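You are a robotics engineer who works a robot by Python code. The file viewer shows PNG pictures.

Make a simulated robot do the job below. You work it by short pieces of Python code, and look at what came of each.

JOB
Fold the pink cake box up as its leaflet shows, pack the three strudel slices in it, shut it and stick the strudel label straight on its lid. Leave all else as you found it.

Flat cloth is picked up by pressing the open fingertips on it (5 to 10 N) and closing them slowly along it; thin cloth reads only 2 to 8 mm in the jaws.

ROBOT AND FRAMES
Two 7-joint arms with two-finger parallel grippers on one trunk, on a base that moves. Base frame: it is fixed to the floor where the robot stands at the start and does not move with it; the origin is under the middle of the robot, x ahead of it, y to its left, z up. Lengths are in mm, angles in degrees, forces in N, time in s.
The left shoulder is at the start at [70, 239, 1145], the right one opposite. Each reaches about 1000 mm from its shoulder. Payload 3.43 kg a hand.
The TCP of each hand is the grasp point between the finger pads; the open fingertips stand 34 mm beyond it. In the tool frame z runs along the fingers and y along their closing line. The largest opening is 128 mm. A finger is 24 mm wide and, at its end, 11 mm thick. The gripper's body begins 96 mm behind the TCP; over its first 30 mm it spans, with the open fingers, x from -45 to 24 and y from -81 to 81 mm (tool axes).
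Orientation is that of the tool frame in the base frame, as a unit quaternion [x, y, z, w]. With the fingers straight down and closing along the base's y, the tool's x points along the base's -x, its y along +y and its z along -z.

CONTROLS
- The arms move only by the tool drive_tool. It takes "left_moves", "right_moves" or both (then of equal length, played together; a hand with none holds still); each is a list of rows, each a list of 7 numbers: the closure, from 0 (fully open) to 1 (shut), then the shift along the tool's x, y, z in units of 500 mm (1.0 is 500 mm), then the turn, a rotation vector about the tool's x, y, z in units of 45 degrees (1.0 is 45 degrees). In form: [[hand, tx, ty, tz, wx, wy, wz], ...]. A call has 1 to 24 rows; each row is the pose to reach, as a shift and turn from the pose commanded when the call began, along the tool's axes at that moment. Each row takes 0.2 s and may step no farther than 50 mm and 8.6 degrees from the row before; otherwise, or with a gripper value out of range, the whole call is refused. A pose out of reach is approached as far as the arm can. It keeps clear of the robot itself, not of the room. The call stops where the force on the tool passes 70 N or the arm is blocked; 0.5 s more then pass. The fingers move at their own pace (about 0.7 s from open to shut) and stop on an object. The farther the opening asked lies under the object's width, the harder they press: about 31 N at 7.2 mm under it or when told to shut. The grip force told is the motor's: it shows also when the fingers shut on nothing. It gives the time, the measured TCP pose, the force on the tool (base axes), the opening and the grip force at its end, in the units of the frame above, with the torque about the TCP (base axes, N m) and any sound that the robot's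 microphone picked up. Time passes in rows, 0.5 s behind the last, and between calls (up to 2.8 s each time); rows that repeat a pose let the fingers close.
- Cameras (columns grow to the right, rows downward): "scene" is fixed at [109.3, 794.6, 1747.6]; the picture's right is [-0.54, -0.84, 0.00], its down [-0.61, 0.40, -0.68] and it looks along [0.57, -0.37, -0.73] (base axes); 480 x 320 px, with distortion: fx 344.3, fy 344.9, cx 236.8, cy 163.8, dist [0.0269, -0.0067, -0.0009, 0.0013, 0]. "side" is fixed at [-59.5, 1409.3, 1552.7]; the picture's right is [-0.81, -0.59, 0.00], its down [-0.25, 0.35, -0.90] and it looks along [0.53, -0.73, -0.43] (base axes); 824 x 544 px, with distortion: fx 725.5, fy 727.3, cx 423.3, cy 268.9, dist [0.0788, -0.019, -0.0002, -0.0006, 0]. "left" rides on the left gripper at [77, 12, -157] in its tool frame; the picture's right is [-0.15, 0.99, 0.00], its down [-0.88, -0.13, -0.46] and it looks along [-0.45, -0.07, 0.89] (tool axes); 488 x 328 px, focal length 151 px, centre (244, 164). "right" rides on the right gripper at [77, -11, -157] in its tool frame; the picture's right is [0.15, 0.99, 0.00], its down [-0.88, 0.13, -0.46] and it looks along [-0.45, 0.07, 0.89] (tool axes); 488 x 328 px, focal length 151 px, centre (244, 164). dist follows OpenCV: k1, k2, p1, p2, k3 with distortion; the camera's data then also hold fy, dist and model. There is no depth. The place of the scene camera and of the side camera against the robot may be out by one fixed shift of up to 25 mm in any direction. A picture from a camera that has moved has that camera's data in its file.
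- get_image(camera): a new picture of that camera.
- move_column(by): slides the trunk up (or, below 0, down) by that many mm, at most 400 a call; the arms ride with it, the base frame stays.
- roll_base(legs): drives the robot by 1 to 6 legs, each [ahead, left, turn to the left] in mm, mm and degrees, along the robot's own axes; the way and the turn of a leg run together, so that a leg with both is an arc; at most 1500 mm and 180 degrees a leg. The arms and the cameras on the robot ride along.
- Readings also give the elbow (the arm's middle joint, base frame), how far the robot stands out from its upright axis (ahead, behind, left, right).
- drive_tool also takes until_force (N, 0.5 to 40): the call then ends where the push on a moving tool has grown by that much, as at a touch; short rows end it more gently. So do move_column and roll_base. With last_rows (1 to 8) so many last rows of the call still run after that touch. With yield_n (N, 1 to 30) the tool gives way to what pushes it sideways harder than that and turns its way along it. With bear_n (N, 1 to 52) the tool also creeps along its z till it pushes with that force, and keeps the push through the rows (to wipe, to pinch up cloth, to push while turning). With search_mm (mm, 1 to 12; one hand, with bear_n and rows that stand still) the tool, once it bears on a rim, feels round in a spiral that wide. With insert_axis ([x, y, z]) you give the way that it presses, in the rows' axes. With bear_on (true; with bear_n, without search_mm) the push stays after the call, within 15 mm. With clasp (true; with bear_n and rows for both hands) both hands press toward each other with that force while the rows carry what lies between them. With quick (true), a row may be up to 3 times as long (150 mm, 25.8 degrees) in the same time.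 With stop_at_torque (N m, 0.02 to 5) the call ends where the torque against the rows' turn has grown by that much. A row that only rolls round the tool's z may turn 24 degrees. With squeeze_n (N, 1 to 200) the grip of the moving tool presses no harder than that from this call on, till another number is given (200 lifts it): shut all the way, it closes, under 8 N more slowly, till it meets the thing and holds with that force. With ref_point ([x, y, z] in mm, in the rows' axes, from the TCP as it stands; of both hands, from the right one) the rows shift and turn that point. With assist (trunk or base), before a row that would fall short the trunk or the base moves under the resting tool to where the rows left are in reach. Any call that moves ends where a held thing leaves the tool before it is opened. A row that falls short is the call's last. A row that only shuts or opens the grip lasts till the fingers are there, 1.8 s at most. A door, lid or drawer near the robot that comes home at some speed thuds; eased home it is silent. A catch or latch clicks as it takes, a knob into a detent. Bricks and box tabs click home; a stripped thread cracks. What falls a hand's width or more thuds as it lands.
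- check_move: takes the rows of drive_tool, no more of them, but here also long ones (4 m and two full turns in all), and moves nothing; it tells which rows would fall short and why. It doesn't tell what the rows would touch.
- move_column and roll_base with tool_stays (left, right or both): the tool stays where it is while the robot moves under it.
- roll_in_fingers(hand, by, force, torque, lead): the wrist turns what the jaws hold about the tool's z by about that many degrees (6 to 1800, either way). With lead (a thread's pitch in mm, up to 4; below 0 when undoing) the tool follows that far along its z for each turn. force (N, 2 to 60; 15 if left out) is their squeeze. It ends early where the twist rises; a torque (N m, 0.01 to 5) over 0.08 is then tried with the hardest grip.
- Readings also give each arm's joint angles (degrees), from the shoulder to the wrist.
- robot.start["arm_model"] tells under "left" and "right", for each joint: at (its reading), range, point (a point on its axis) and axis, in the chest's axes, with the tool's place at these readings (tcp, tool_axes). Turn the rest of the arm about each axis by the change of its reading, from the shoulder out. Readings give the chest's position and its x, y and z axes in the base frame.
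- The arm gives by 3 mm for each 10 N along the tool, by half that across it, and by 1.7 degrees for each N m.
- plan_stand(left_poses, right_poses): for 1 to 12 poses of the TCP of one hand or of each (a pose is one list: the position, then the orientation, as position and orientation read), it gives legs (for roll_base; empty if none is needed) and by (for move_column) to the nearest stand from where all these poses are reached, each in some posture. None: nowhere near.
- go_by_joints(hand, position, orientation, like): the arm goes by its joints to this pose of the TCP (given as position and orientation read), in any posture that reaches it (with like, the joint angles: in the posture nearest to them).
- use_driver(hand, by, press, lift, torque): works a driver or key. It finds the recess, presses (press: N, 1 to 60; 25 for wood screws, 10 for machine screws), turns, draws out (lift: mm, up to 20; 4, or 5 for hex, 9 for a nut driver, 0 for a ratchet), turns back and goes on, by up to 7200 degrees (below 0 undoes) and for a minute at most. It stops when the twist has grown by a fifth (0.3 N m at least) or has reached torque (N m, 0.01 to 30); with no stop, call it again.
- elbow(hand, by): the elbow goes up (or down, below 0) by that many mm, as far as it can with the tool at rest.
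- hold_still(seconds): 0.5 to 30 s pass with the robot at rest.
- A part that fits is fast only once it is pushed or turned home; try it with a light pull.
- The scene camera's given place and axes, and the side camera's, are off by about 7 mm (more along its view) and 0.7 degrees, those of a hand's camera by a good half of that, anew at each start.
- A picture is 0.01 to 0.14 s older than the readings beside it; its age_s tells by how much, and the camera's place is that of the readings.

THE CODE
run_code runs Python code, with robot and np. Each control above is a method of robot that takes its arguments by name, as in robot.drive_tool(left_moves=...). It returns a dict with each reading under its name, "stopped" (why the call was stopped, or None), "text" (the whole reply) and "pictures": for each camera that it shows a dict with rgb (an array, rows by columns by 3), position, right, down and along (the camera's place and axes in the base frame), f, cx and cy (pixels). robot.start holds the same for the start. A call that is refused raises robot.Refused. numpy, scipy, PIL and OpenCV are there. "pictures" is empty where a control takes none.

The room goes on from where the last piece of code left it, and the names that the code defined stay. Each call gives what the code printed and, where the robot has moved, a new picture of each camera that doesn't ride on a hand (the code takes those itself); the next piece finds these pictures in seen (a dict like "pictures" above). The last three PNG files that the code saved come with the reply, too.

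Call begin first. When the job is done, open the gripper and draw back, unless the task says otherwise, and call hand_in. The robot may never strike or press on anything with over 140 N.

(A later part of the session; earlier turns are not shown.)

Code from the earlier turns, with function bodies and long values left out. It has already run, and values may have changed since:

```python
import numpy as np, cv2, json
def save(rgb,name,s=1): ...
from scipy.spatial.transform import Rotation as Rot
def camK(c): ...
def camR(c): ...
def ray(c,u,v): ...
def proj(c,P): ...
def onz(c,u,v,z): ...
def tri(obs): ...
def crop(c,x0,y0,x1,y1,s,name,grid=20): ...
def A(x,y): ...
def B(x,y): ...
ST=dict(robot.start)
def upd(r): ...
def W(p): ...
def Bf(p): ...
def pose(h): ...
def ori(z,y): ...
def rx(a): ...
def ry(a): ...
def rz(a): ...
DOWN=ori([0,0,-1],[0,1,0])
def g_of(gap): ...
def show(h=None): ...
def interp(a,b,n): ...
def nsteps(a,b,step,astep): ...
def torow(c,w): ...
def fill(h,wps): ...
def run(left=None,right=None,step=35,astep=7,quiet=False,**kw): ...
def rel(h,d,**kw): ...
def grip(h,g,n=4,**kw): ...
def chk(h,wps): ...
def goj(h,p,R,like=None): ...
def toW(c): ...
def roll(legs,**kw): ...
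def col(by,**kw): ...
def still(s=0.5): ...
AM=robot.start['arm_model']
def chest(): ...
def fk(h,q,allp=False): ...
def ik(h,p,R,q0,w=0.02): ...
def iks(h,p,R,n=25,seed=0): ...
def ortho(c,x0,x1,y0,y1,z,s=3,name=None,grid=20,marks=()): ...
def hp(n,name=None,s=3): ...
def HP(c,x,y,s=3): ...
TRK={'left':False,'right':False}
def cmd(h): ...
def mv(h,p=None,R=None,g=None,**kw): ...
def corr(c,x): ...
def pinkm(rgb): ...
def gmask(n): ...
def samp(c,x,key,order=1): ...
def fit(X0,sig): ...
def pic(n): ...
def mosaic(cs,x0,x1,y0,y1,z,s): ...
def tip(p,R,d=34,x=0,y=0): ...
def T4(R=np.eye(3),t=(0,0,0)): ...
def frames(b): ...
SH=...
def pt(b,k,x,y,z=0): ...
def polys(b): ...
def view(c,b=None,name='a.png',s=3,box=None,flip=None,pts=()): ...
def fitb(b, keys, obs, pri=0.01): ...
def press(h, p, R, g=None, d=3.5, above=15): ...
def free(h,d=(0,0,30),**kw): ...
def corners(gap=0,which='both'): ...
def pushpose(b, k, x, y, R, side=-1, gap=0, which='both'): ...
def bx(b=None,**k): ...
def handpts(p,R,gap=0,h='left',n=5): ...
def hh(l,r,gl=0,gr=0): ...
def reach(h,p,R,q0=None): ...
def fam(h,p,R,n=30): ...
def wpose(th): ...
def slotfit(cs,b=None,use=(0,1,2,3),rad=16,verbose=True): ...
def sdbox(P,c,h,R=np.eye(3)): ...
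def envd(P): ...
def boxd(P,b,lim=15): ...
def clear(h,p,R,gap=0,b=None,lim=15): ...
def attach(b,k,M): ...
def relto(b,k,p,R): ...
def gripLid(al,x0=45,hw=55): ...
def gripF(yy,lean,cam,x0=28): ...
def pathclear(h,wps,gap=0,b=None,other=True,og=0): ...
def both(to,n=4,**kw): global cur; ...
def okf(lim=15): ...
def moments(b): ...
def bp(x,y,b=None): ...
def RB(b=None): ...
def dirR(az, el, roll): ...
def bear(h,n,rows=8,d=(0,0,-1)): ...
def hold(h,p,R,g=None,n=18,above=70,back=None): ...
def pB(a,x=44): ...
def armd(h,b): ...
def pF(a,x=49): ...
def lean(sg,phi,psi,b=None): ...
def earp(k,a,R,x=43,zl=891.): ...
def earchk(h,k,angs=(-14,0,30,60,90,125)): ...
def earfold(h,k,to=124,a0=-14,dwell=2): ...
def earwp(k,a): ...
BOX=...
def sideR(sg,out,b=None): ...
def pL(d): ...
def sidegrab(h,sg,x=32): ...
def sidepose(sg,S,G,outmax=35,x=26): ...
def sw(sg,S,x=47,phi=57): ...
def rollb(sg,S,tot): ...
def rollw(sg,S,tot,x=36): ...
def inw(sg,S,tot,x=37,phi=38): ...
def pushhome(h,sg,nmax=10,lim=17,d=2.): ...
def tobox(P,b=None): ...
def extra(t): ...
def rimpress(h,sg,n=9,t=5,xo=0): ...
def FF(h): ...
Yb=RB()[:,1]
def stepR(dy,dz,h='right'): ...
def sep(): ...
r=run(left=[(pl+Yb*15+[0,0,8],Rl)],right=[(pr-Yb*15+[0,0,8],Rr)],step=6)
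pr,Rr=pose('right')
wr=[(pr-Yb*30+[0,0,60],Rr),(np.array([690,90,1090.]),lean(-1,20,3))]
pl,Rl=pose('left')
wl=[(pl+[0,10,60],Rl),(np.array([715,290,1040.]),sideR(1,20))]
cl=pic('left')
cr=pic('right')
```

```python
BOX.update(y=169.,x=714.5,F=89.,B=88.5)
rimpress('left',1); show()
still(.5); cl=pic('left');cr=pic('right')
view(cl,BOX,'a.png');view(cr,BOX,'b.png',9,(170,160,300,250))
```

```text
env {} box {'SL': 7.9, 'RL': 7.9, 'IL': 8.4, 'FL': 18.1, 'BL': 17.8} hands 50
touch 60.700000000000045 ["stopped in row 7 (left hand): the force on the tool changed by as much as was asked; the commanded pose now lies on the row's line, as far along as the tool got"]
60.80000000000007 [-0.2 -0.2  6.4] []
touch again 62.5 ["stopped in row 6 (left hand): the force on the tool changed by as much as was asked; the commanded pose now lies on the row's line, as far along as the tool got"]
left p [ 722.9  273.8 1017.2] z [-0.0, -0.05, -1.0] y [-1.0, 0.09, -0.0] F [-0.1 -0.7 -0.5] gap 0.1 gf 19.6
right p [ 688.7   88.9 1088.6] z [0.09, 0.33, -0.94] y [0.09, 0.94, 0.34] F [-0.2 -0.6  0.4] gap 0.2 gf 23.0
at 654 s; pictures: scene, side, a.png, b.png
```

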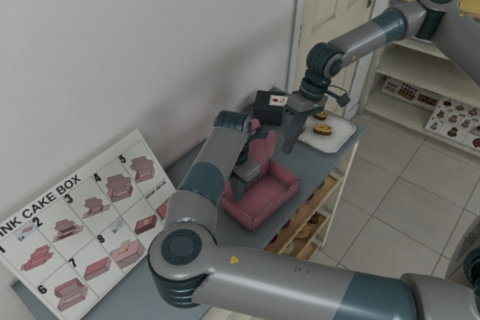

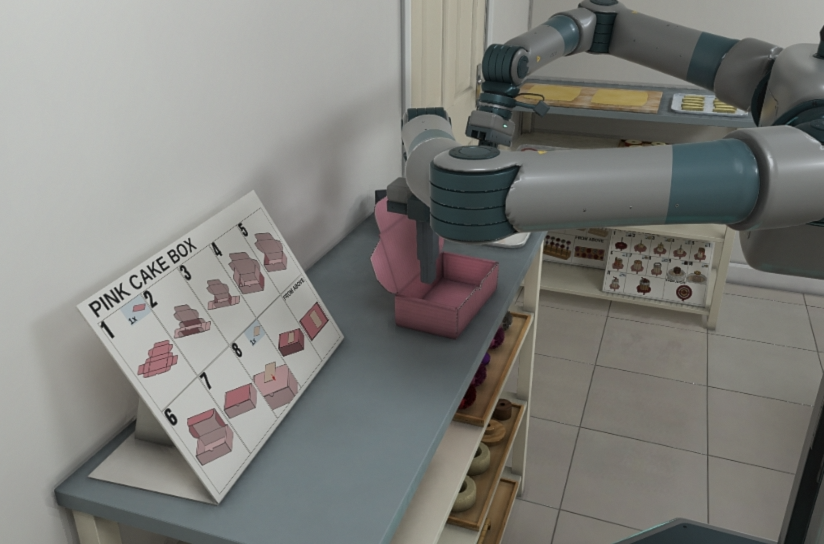

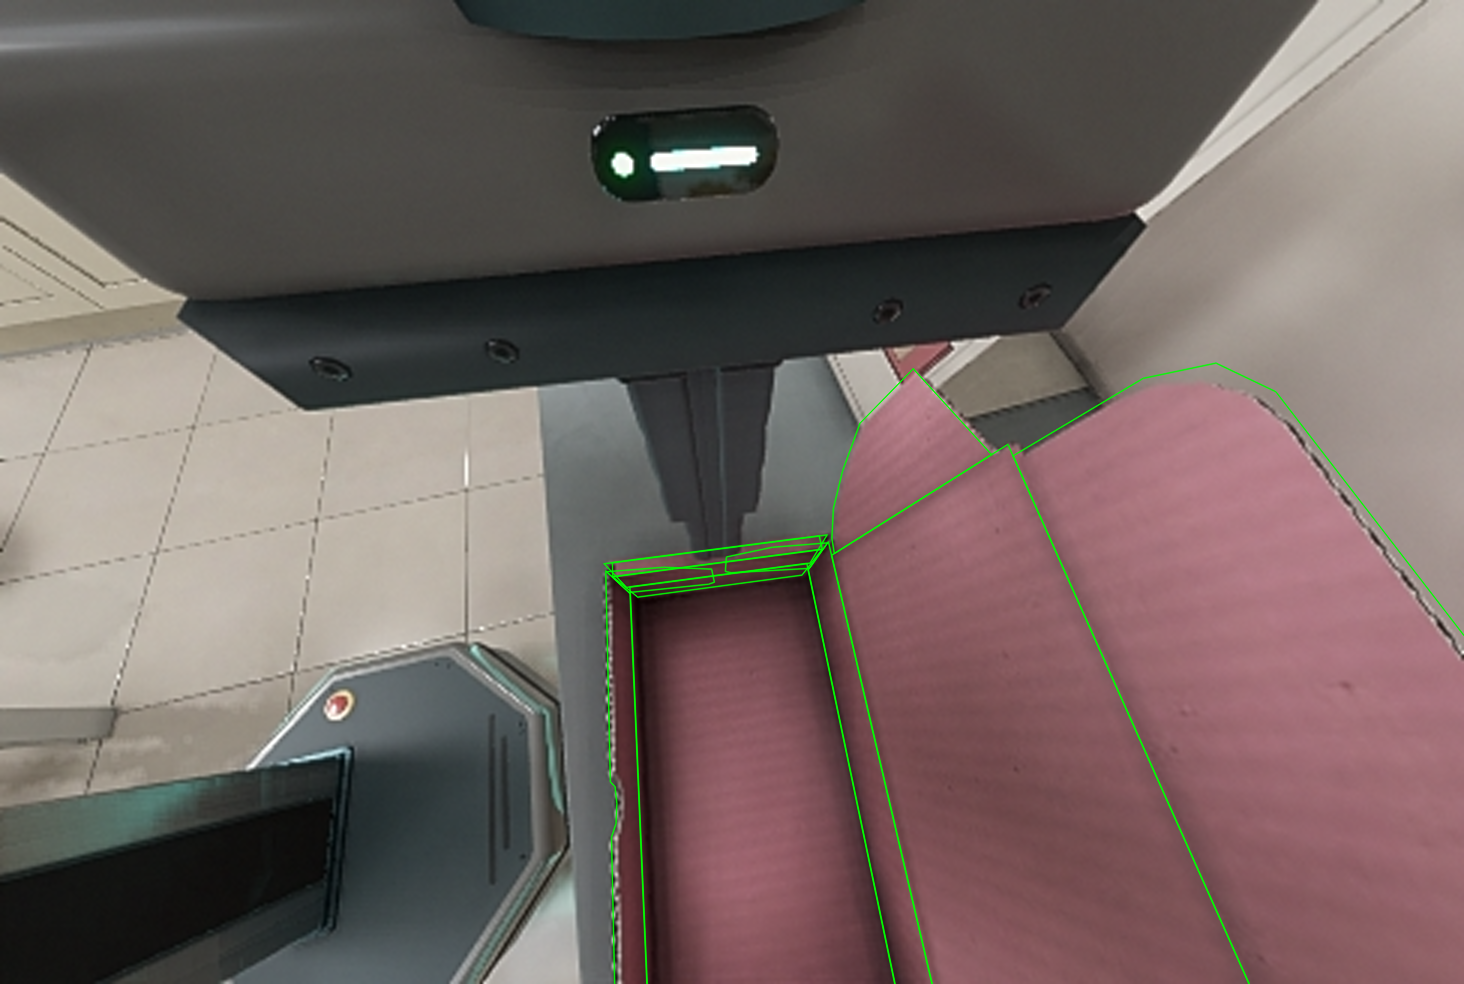

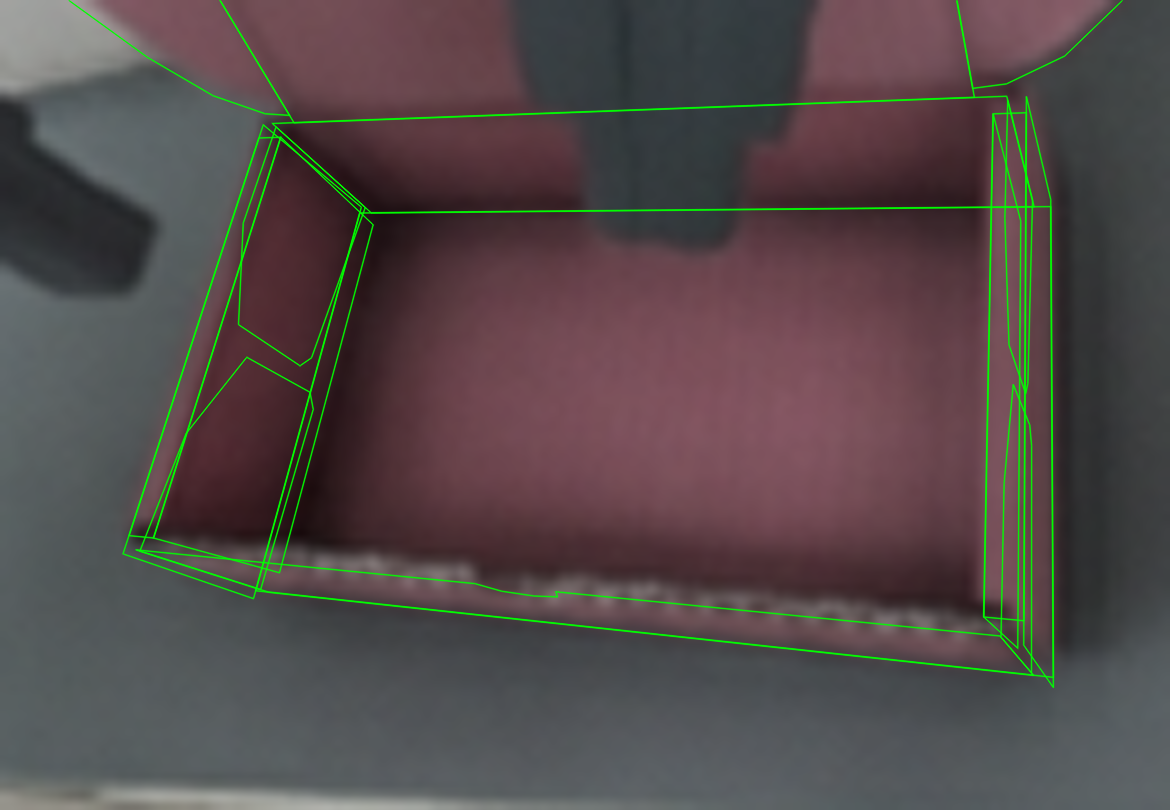

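```python
TRK['left']=TRK['right']=False
wr=[(np.array([700,-40,1090.]),DOWN),(np.array([790,-235,1010.]),DOWN,0.0)]
pathclear('right',wr,128,BOX); chk('right',wr); run(right=wr)
c=bp(10,0); wl=[(np.array([700,230,1030.]),RB()@rz(45)@DOWN),(np.array([c[0]-10,c[1],1010.]),RB()@DOWN),(np.array([c[0],c[1],935.]),RB()@DOWN)]
pathclear('left',wl,0,BOX); chk('left',wl); run(left=wl); still(.5)
cl=pic('left');cr=pic('right')
view(cl,None,'a.png',6,(130,110,360,260));view(cl,BOX,'b.png',6,(130,110,360,260));view(cr,None,'c.png');show()
```

```text
env {} box {} hands 43
every row is in reach
env {'table': 21} box {'base': 18.5} hands 237
every row is in reach
left p [724.1 169.1 933.5] z [0.0, -0.0, -1.0] y [0.09, 1.0, -0.0] F [-0.7  0.1  0.3] gap 0.1 gf 20.5
right p [ 792.  -234.4 1011.2] z [0.0, 0.0, -1.0] y [-0.0, 1.0, 0.0] F [ 0.3 -0.5 -0.2] gap 127.9 gf 0.0
at 662 s; pictures: scene, side, a.png, b.png, c.png
```

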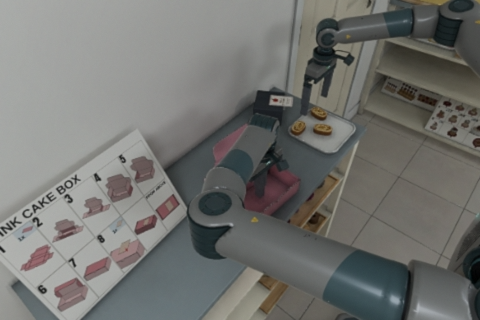

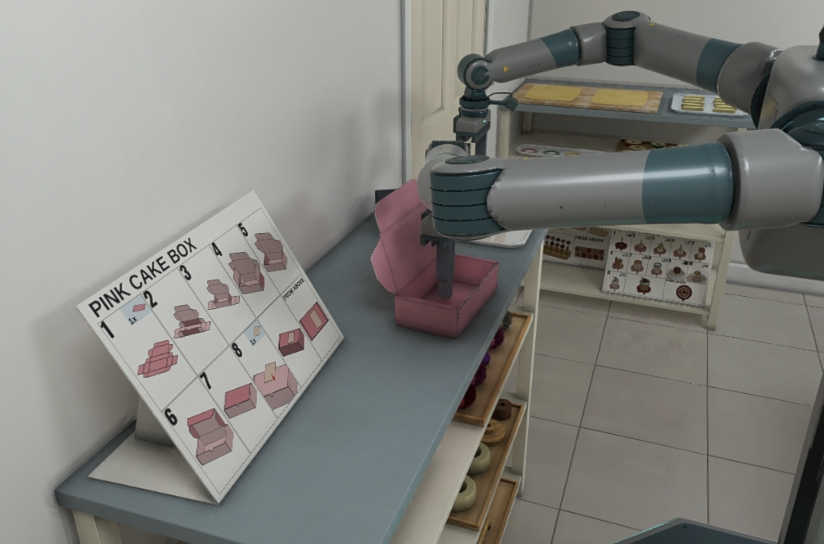

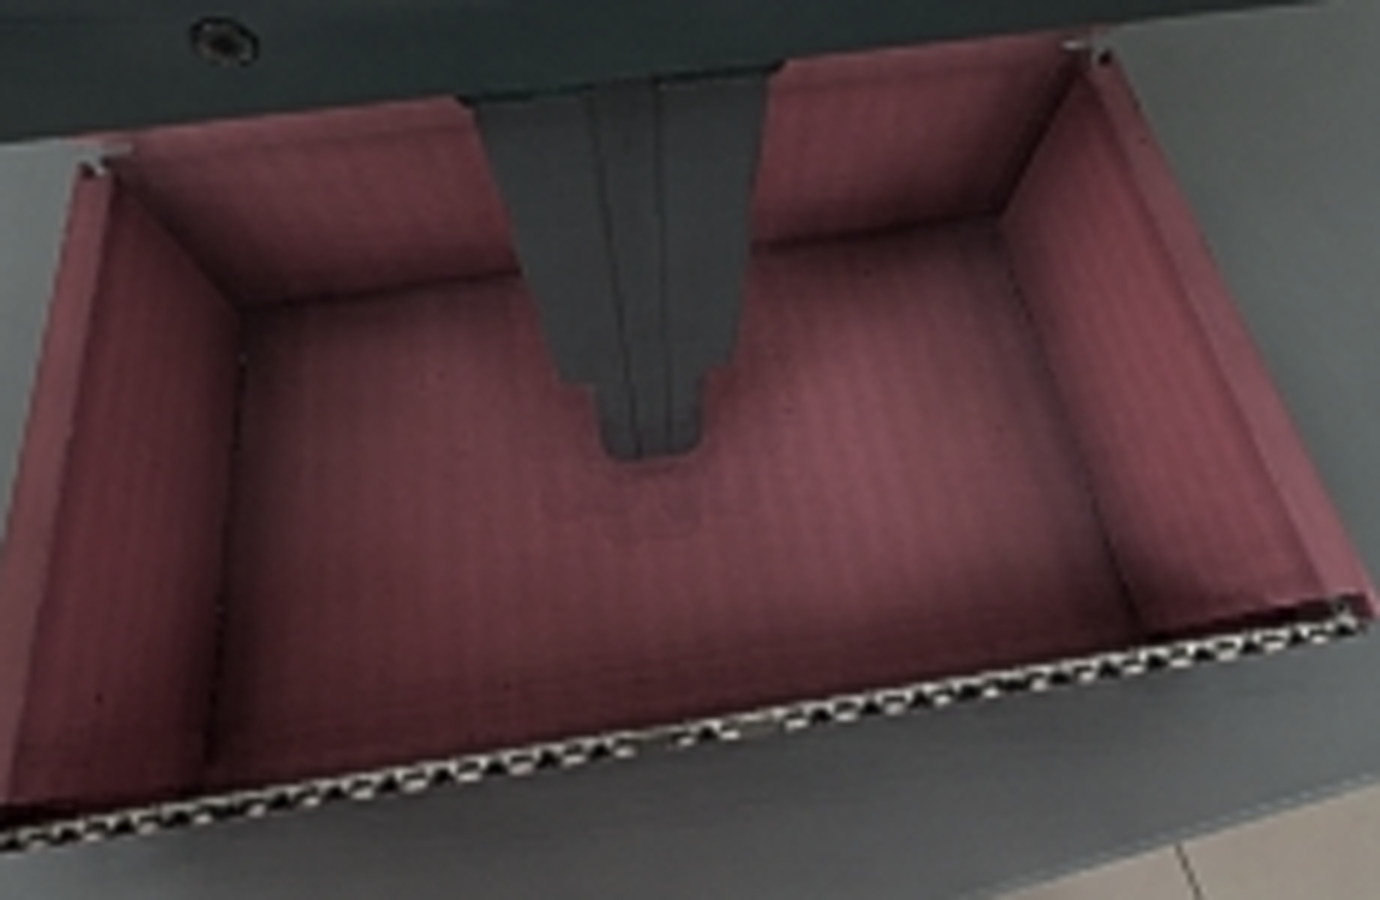

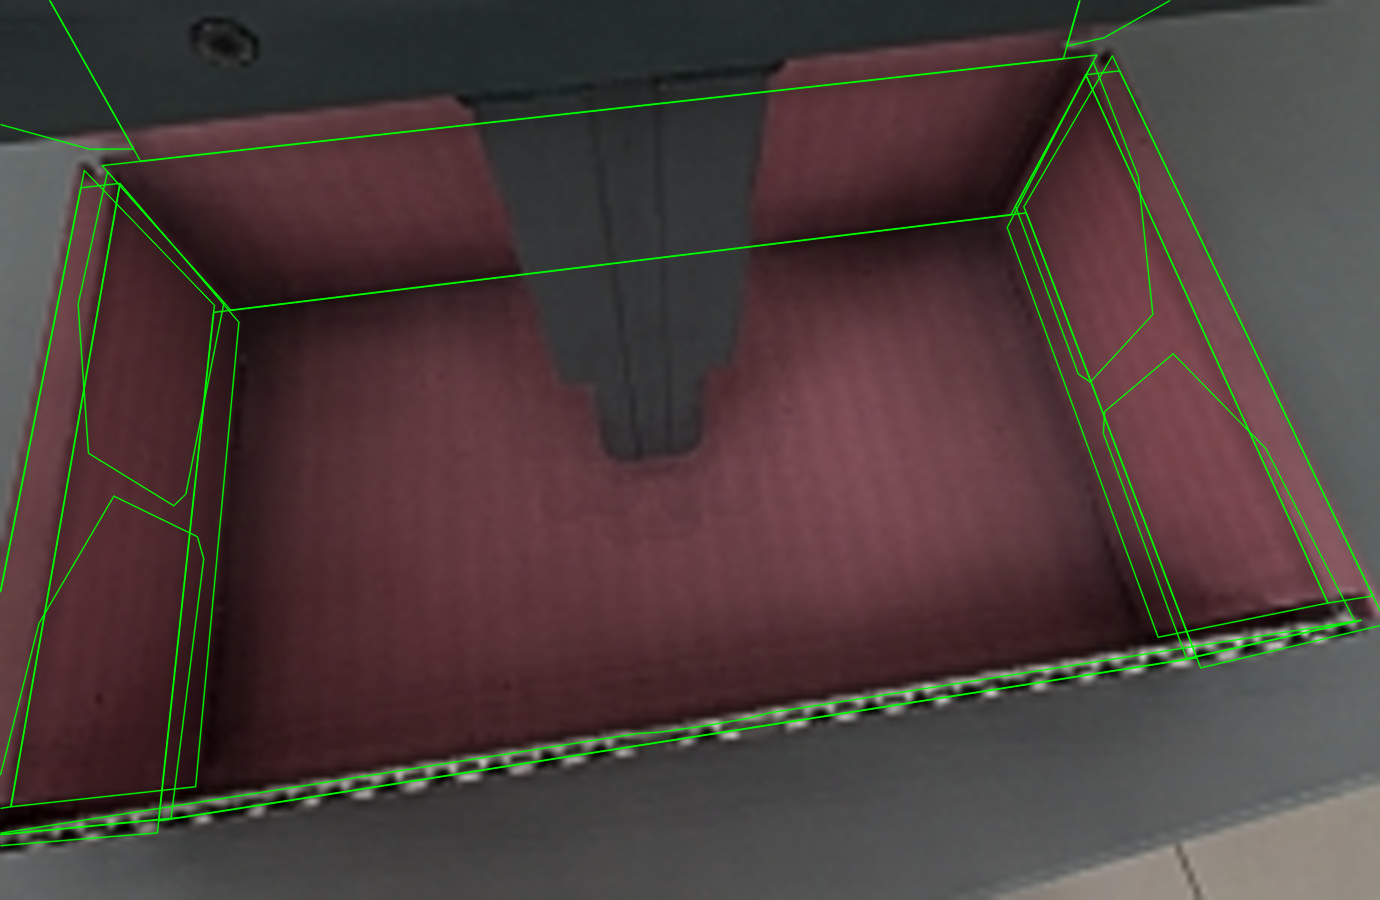

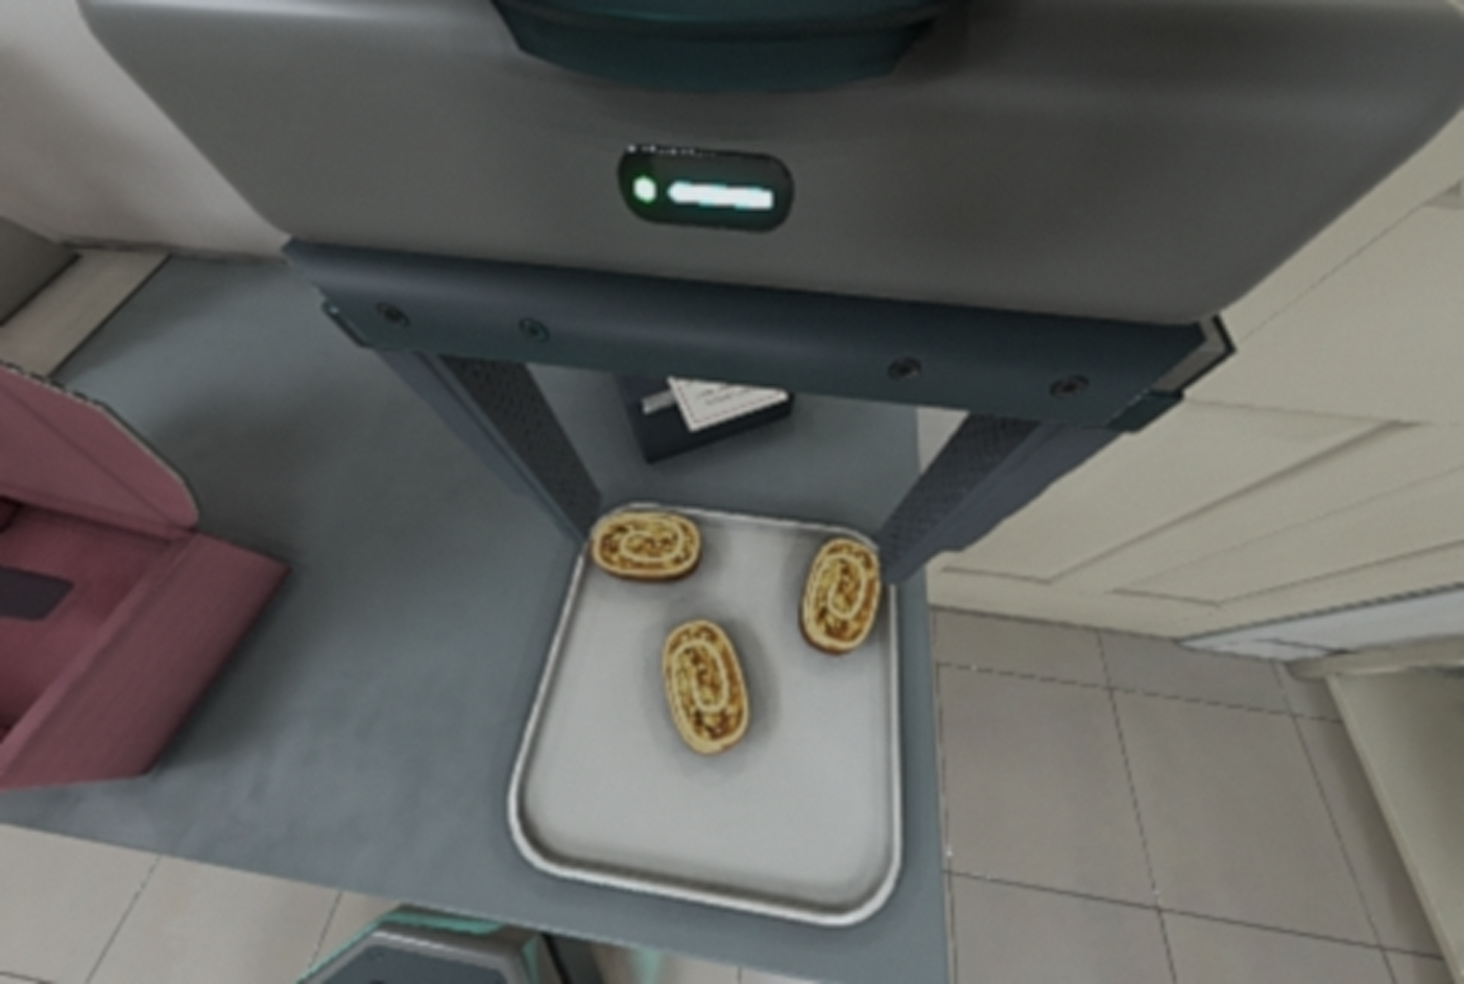

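```python
ctray1=cr; cbox1=cl
BOX.update(x=715.,y=169.,F=89.,B=89.,LID=-17.)
def lidR(sg,al,roll,tilt=0,b=None):
    # tool points down the lid's plane, leaning out to side sg by al; roll 0: closing along the lid's normal, camera on the outer side; tilt>0: hand comes more from the front
    M=frames(BOX if b is None else b)['LID'][:3,:3]
    z=np.array([-np.cos(np.radians(al)),-sg*np.sin(np.radians(al)),0]); R=ori(z,[0,0,1])
    if R[1,0]*sg<0: R=ori(z,[0,0,-1])
    n=np.array([0,0,1.]); ax=np.cross(n,z); R=Rot.from_rotvec(np.radians(tilt)*ax).as_matrix()@R
    return M@R@rz(roll)
def lidpinch(sg,al,roll,xt=85,yt=45,b=None):
    b=BOX if b is None else b; R=lidR(sg,al,roll,b=b); return (pt(b,'LID',xt,sg*yt)-34*R[:,2],R)
for h,sg in (('right',-1),('left',1)):
  for al in (15,30,45):
    for roll in (0,180):
        p,R=lidpinch(sg,al,roll); o=iks(h,p,R,n=8)
        print(h,al,roll,np.round(p),'cam',np.round(R[:,0],1),[(round(m),np.round(q).astype(int).tolist()) for m,q in o[:1]],clear(h,p,R,40,BOX))
print(ST['left_joint angles'],ST['right_joint angles'],AM['left']['range'])
```

```text
right 15 0 [ 806.  107. 1053.] cam [-0.2 -1.  -0.2] [(33, [98, 12, -110, 55, -49, 82, 134])] ({}, {})
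right 15 180 [ 806.  107. 1053.] cam [0.2 1.  0.2] [(32, [97, 12, -109, 55, 129, -83, 135])] ({}, {})
right 30 0 [ 804.   99. 1050.] cam [-0.2 -0.8 -0.5] [(40, [95, 21, -106, 63, -45, 71, 132])] ({}, {})
right 30 180 [ 804.   99. 1050.] cam [0.2 0.8 0.5] [(37, [88, 22, -90, 63, -58, 78, -43])] ({}, {})
right 45 0 [ 802.   92. 1044.] cam [-0.3 -0.7 -0.7] [(45, [90, 28, -102, 69, -39, 62, 126])] ({}, {})
right 45 180 [ 802.   92. 1044.] cam [0.3 0.7 0.7] [(48, [83, 29, -88, 69, -50, 67, -48])] ({}, {})
left 15 0 [ 815.  214. 1053.] cam [ 0.   1.  -0.2] [(26, [97, 11, -109, 49, -51, 89, 121])] ({}, {})
left 15 180 [ 815.  214. 1053.] cam [-0.  -1.   0.2] [(26, [97, 11, -109, 49, 129, -89, 121])] ({}, {})
left 30 0 [ 815.  222. 1050.] cam [-0.1  0.9 -0.5] [(32, [93, 19, -104, 53, -45, 83, 118])] ({}, {})
left 30 180 [ 815.  222. 1050.] cam [ 0.1 -0.9  0.5] [(31, [91, 19, -99, 53, 131, -84, 120])] ({}, {})
left 45 0 [ 814.  229. 1044.] cam [-0.2  0.7 -0.7] [(37, [88, 25, -98, 56, -38, 78, 114])] ({'leaf': 37}, {})
left 45 180 [ 814.  229. 1044.] cam [ 0.2 -0.7  0.7] [(33, [94, 23, -114, 56, -24, 74, -73])] ({'leaf': 32}, {})
[84.1, 16.9, -96.8, 88.8, -95.8, 81.0, -112.5] [99.1, 46.0, -109.7, 79.7, -81.4, 78.0, -148.6] [[-66.0, 170.0], [-23.0, 147.0], [-147.0, 147.0], [2.0, 144.0], [-164.0, 164.0], [-115.0, 115.0], [-172.0, 172.0]]
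at 662 s; pictures: none, as the robot has not moved
```

```python
def wingR(sg,al=42,tilt=0,b=None):
    R=lidR(sg,al,90,tilt,b)
    if R[0,0]>0: R=lidR(sg,al,-90,tilt,b)
    return R
def wingp(sg,Wa,x=38,y=68,al=42,tilt=0,b=None):
    k='WL' if sg>0 else 'WR'; R=wingR(sg,al,tilt,b); return (pushpose(bx(b,**{k:Wa}),k,x,-sg*y if False else (y*(-1 if sg>0 else 1)),R),R)
print(SH['WL'][4:6],pt(BOX,'WL',38,-68),pt(BOX,'WR',38,68))
for h,sg,o in (('left',1,'right'),('right',-1,'left')):
    hp_=lidpinch(-sg,32,180); q=ST[h+'_joint angles']; k='WL' if sg>0 else 'WR'
    for Wa in (-15,0,30,60,90,105,120):
        p,R=wingp(sg,Wa); q,e=ik(h,p,R,q); 
        print(h,Wa,np.round(p),round(e,1),np.round(q),clear(h,p,R,0,bx(**{k:Wa})),hh(*(((p,R),hp_) if sg>0 else (hp_,(p,R)))))
```

```text
[[ 50 -51]
 [ 50 -91]] [ 807.5  296.9 1005.5] [ 783.2   26.6 1005.5]
left -15 [ 841.  309. 1027.] 0.0 [  78.   23.  -69.   40.  -64.   97. -159.] ({'leaf': 16}, {'WL': -1.2}) 155.3
left 0 [ 830.  318. 1025.] 0.0 [  77.   26.  -69.   45.  -64.   96. -158.] ({'leaf': 25}, {'WL': -0.0}) 163.1
left 30 [ 810.  323. 1025.] 0.0 [  75.   30.  -69.   54.  -63.   94. -154.] ({}, {'WL': -0.0}) 167.2
left 60 [ 795.  311. 1029.] 0.0 [  74.   31.  -69.   60.  -63.   92. -150.] ({}, {'WL': -0.0}) 154.4
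left 90 [ 776.  294. 1034.] 0.0 [  73.   33.  -68.   67.  -63.   89. -145.] ({}, {'WL': 0.0}) 136.6
left 105 [ 767.  285. 1037.] 0.0 [  73.   34.  -68.   70.  -63.   88. -143.] ({}, {'WL': -0.0}) 128.8
left 120 [ 768.  275. 1037.] 0.0 [  73.   33.  -69.   70.  -63.   87. -143.] ({}, {'WL': -0.0}) 119.1
right -15 [ 814.    8. 1027.] 0.0 [  84.   32.  -90.   63.  -48.   74. -146.] ({}, {'WR': -1.2}) 155.3
right 0 [ 801.    2. 1025.] 0.0 [  83.   35.  -91.   67.  -49.   73. -145.] ({}, {'WR': -0.0}) 163.1
right 30 [ 781.    1. 1025.] 0.0 [  83.   37.  -91.   73.  -49.   70. -143.] ({}, {'WR': 0.0}) 167.2
right 60 [ 768.   15. 1029.] 0.0 [  84.   38.  -91.   77.  -50.   68. -140.] ({}, {'WR': -0.0}) 154.4
right 90 [ 753.   35. 1034.] 0.0 [  85.   38.  -92.   82.  -51.   65. -136.] ({}, {'WR': -0.0}) 136.6
right 105 [ 745.   45. 1037.] 0.0 [  85.   38.  -92.   84.  -52.   64. -134.] ({}, {'WR': -0.0}) 128.8
right 120 [ 748.   55. 1037.] 0.0 [  85.   37.  -92.   83.  -52.   63. -134.] ({}, {'WR': -0.0}) 119.1
at 662 s; pictures: none, as the robot has not moved
```

```python
TRK['left']=TRK['right']=False
p,R=pose('left')
pw,Rw=wingp(1,0,40,72,30); Ml=frames(BOX)['LID'][:3,:3]
wait=pw+Ml@np.array([40,45,5])
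wl=[(p+[-10,0,90],R),(np.array([720,320,1060.]),Rw),(wait,Rw)]
pathclear('left',wl,0,BOX,og=128); chk('left',wl); run(left=wl)
ph,Rh=lidpinch(-1,32,180,85,35)
wr=[(np.array([790,-170,1130.]),rz(20)@DOWN,g_of(50)),(ph-Rh[:,2]*150,Rh),(ph-Rh[:,2]*60,Rh)]
pathclear('right',wr,50,BOX); chk('right',wr); run(right=wr); still(.5)
cl=pic('left');cr=pic('right')
view(cl,BOX,'a.png');view(cr,BOX,'b.png');show()
```

```text
env {'table': 32} box {} hands 239
every row is in reach
short left 4.9
env {} box {} hands 234
every row is in reach
left p [ 846.4  361.2 1077.2] z [-0.31, -0.47, -0.82] y [-0.07, 0.88, -0.48] F [-0.2 -0.   0.2] gap 0.1 gf 20.1
right p [ 818.5   74.6 1097.8] z [-0.21, 0.55, -0.81] y [0.95, -0.09, -0.3] F [0.4 0.2 0.1] gap 49.8 gf 0.0
at 672 s; pictures: scene, side, a.png, b.png
```

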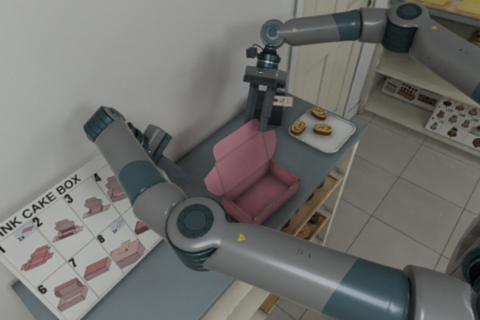

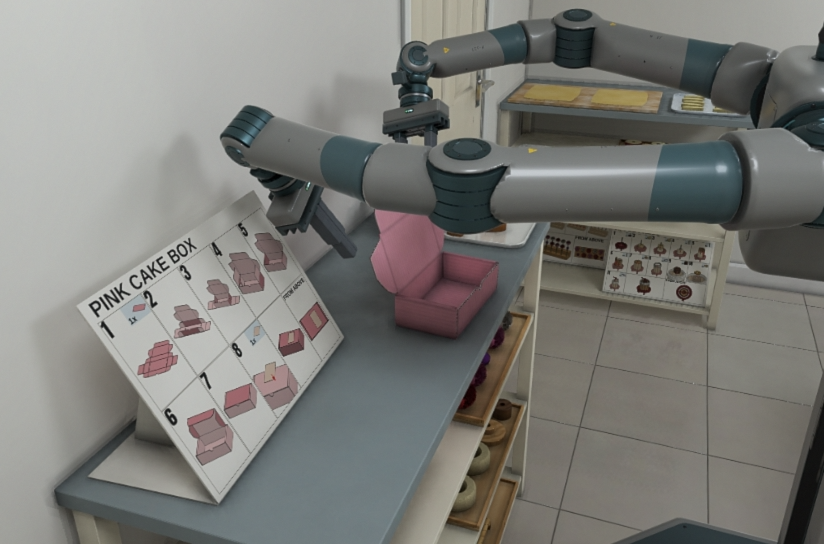

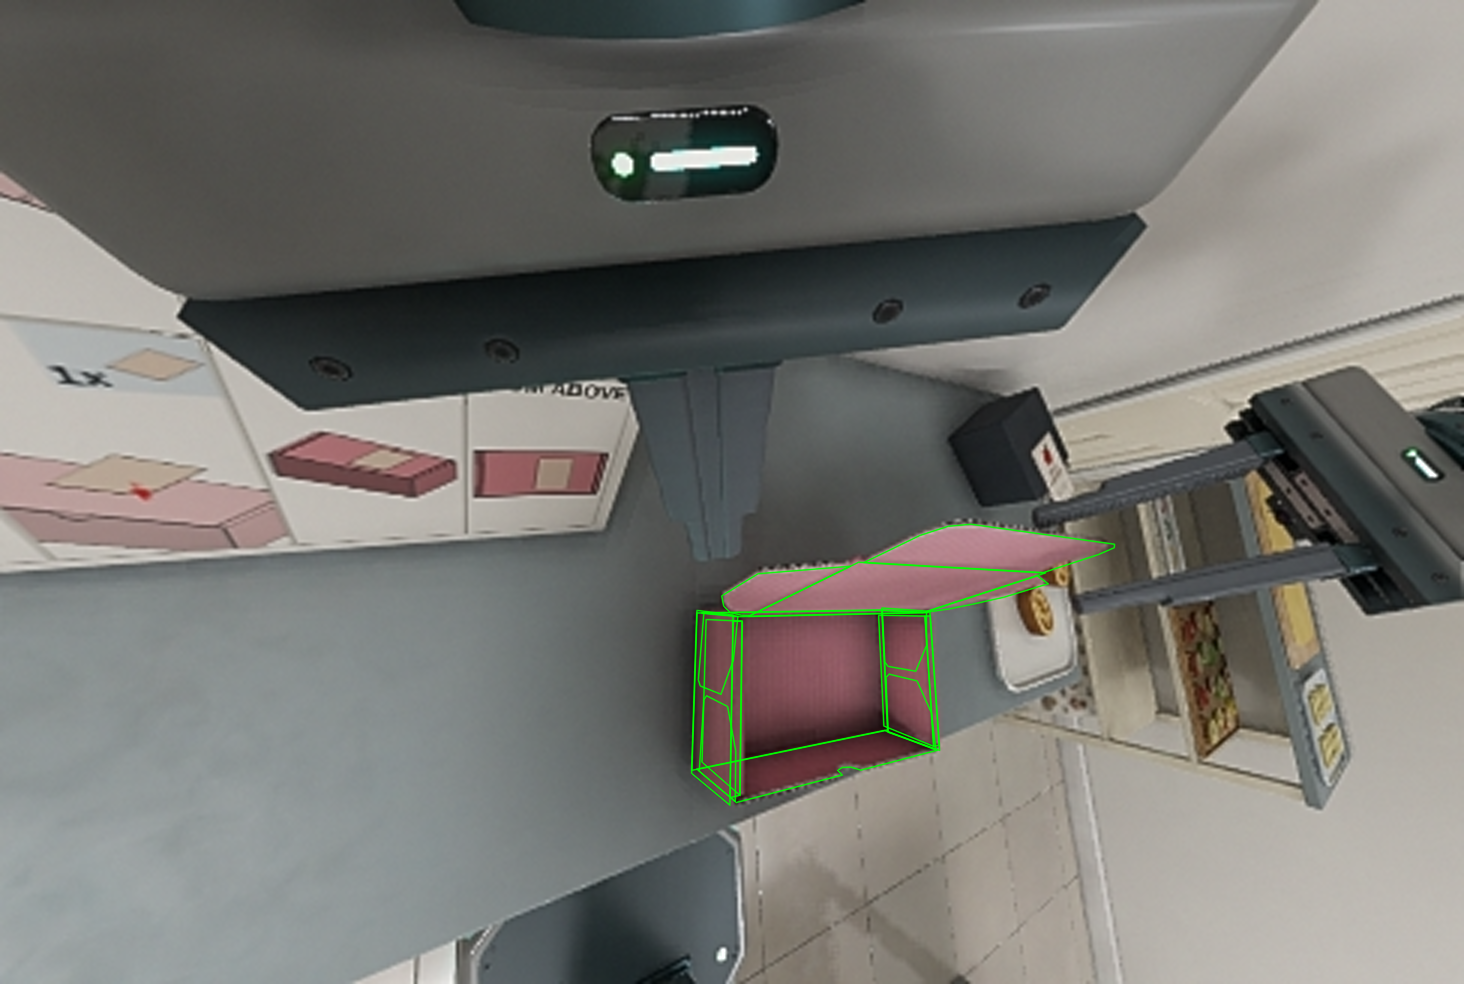

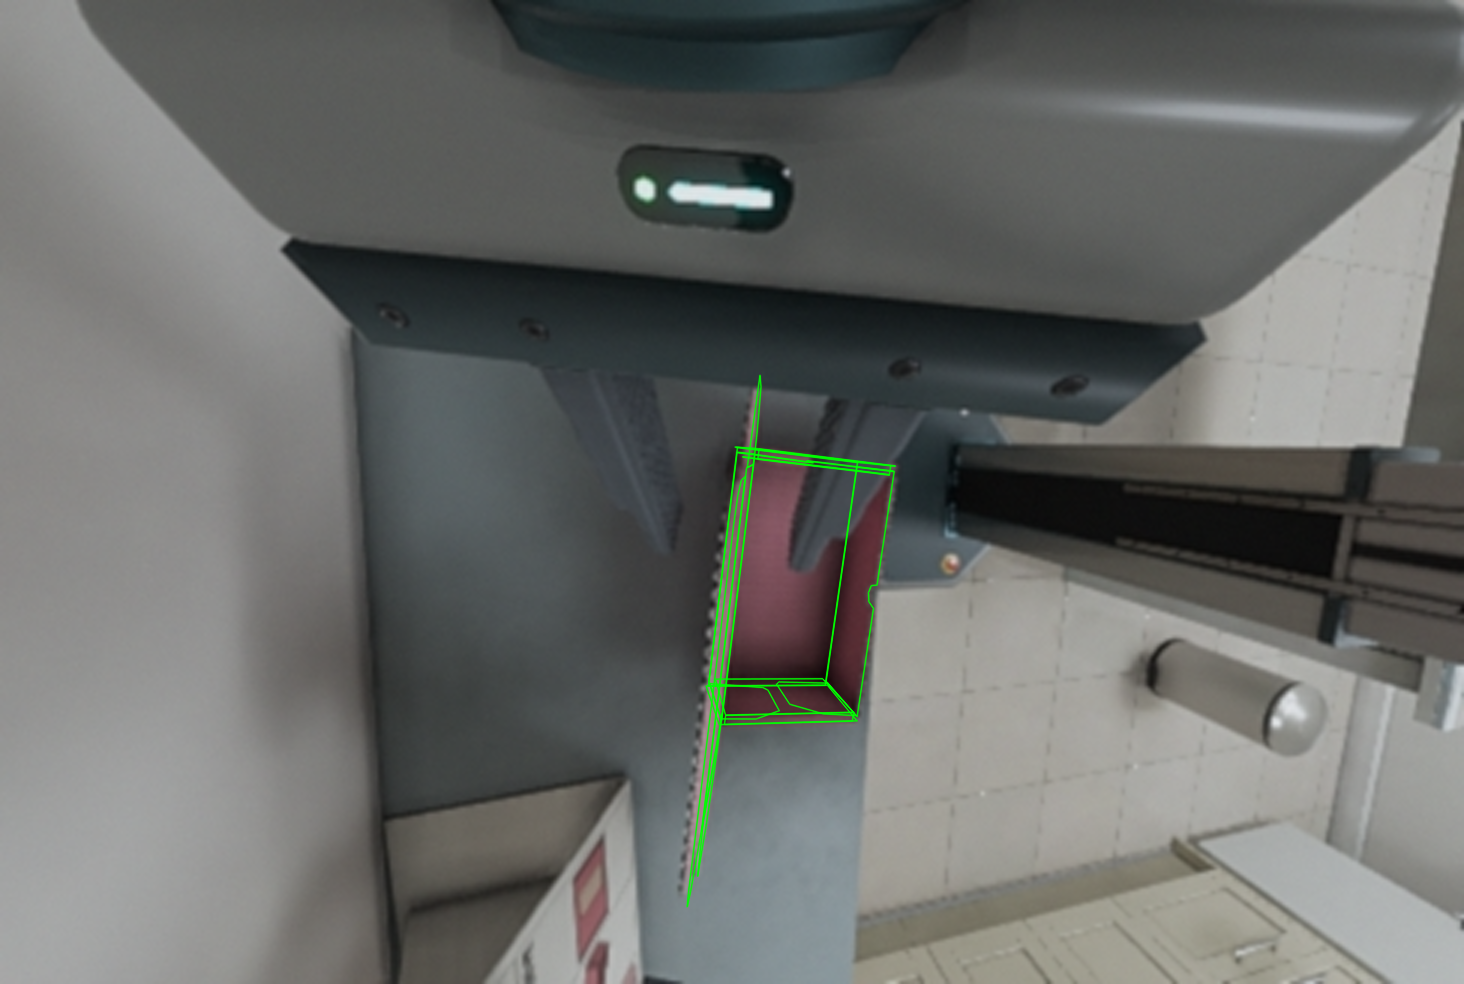

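```python
BOX['LID']=-17.5
ph,Rh=lidpinch(-1,32,180,85,35)
mv('right',ph,Rh,step=20); TRK['right']=True
grip('right',g_of(10),3); grip('right',1.0,4,squeeze_n=25); show('right')
Ml=frames(BOX)['LID'][:3,:3]
pw,Rw=wingp(1,0,40,72,30)
wl=[(pw+Ml@np.array([25,35,-12]),Rw),(pw+Ml@np.array([0,0,-10]),Rw)]
pathclear('left',wl,0,BOX); run(left=wl,step=20)
TRK['left']=True
for Wa in (0,15,30,45,60,75,90,102,113):
    r=run(left=[wingp(1,Wa,40,72,30)],step=7,quiet=True); print(Wa,FF('left'),FF('right'),r['stopped'])
    if np.linalg.norm(FF('left'))>12: break
still(1); cl0=pic('left'); cr0=pic('right')
run(left=[wingp(1,a,40,72,30) for a in (100,85,70,55)],step=10); still(1)
cl=pic('left');cr=pic('right')
view(cl0,bx(WL=113),'a.png',6,(180,120,380,280));view(cl,bx(WL=83),'b.png',6,(180,120,380,280));view(cr,bx(WL=83),'c.png',6,(180,160,340,310))
```

```text
right p [ 806.1  109.3 1048.6] z [-0.23, 0.55, -0.8] y [0.94, -0.08, -0.33] F [-0.3  0.5  0.3] gap 2.5 gf 30.5
env {'leaf': 20} box {'WL': 10.0} hands 154
0 [ 0.4 -0.2 -0.2] [-0.8 -0.1 -0.2] None
15 [ 1.7 -1.2 -0.6] [-2.   1.6  0. ] None
30 [ 3.1 -1.1  0. ] [-3.9  1.2  0.3] None
45 [ 3.7  0.4 -0.9] [-2.7 -0.   0.1] None
60 [ 2.8 -0.3  0. ] [-3.8  0.3 -0.7] None
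75 [ 2.3  1.6 -0.3] [-3.4 -0.9 -0.7] None
90 [3.6 2.3 0.2] [-2.1 -1.7  0.2] None
102 [ 1.9  2.2 -0.9] [-2.5 -2.2  0.3] None
113 [ 1.4  2.7 -0.2] [-0.8 -2.2  0.8] None
short left 5.8
at 690 s; pictures: scene, side, a.png, b.png, c.png
```

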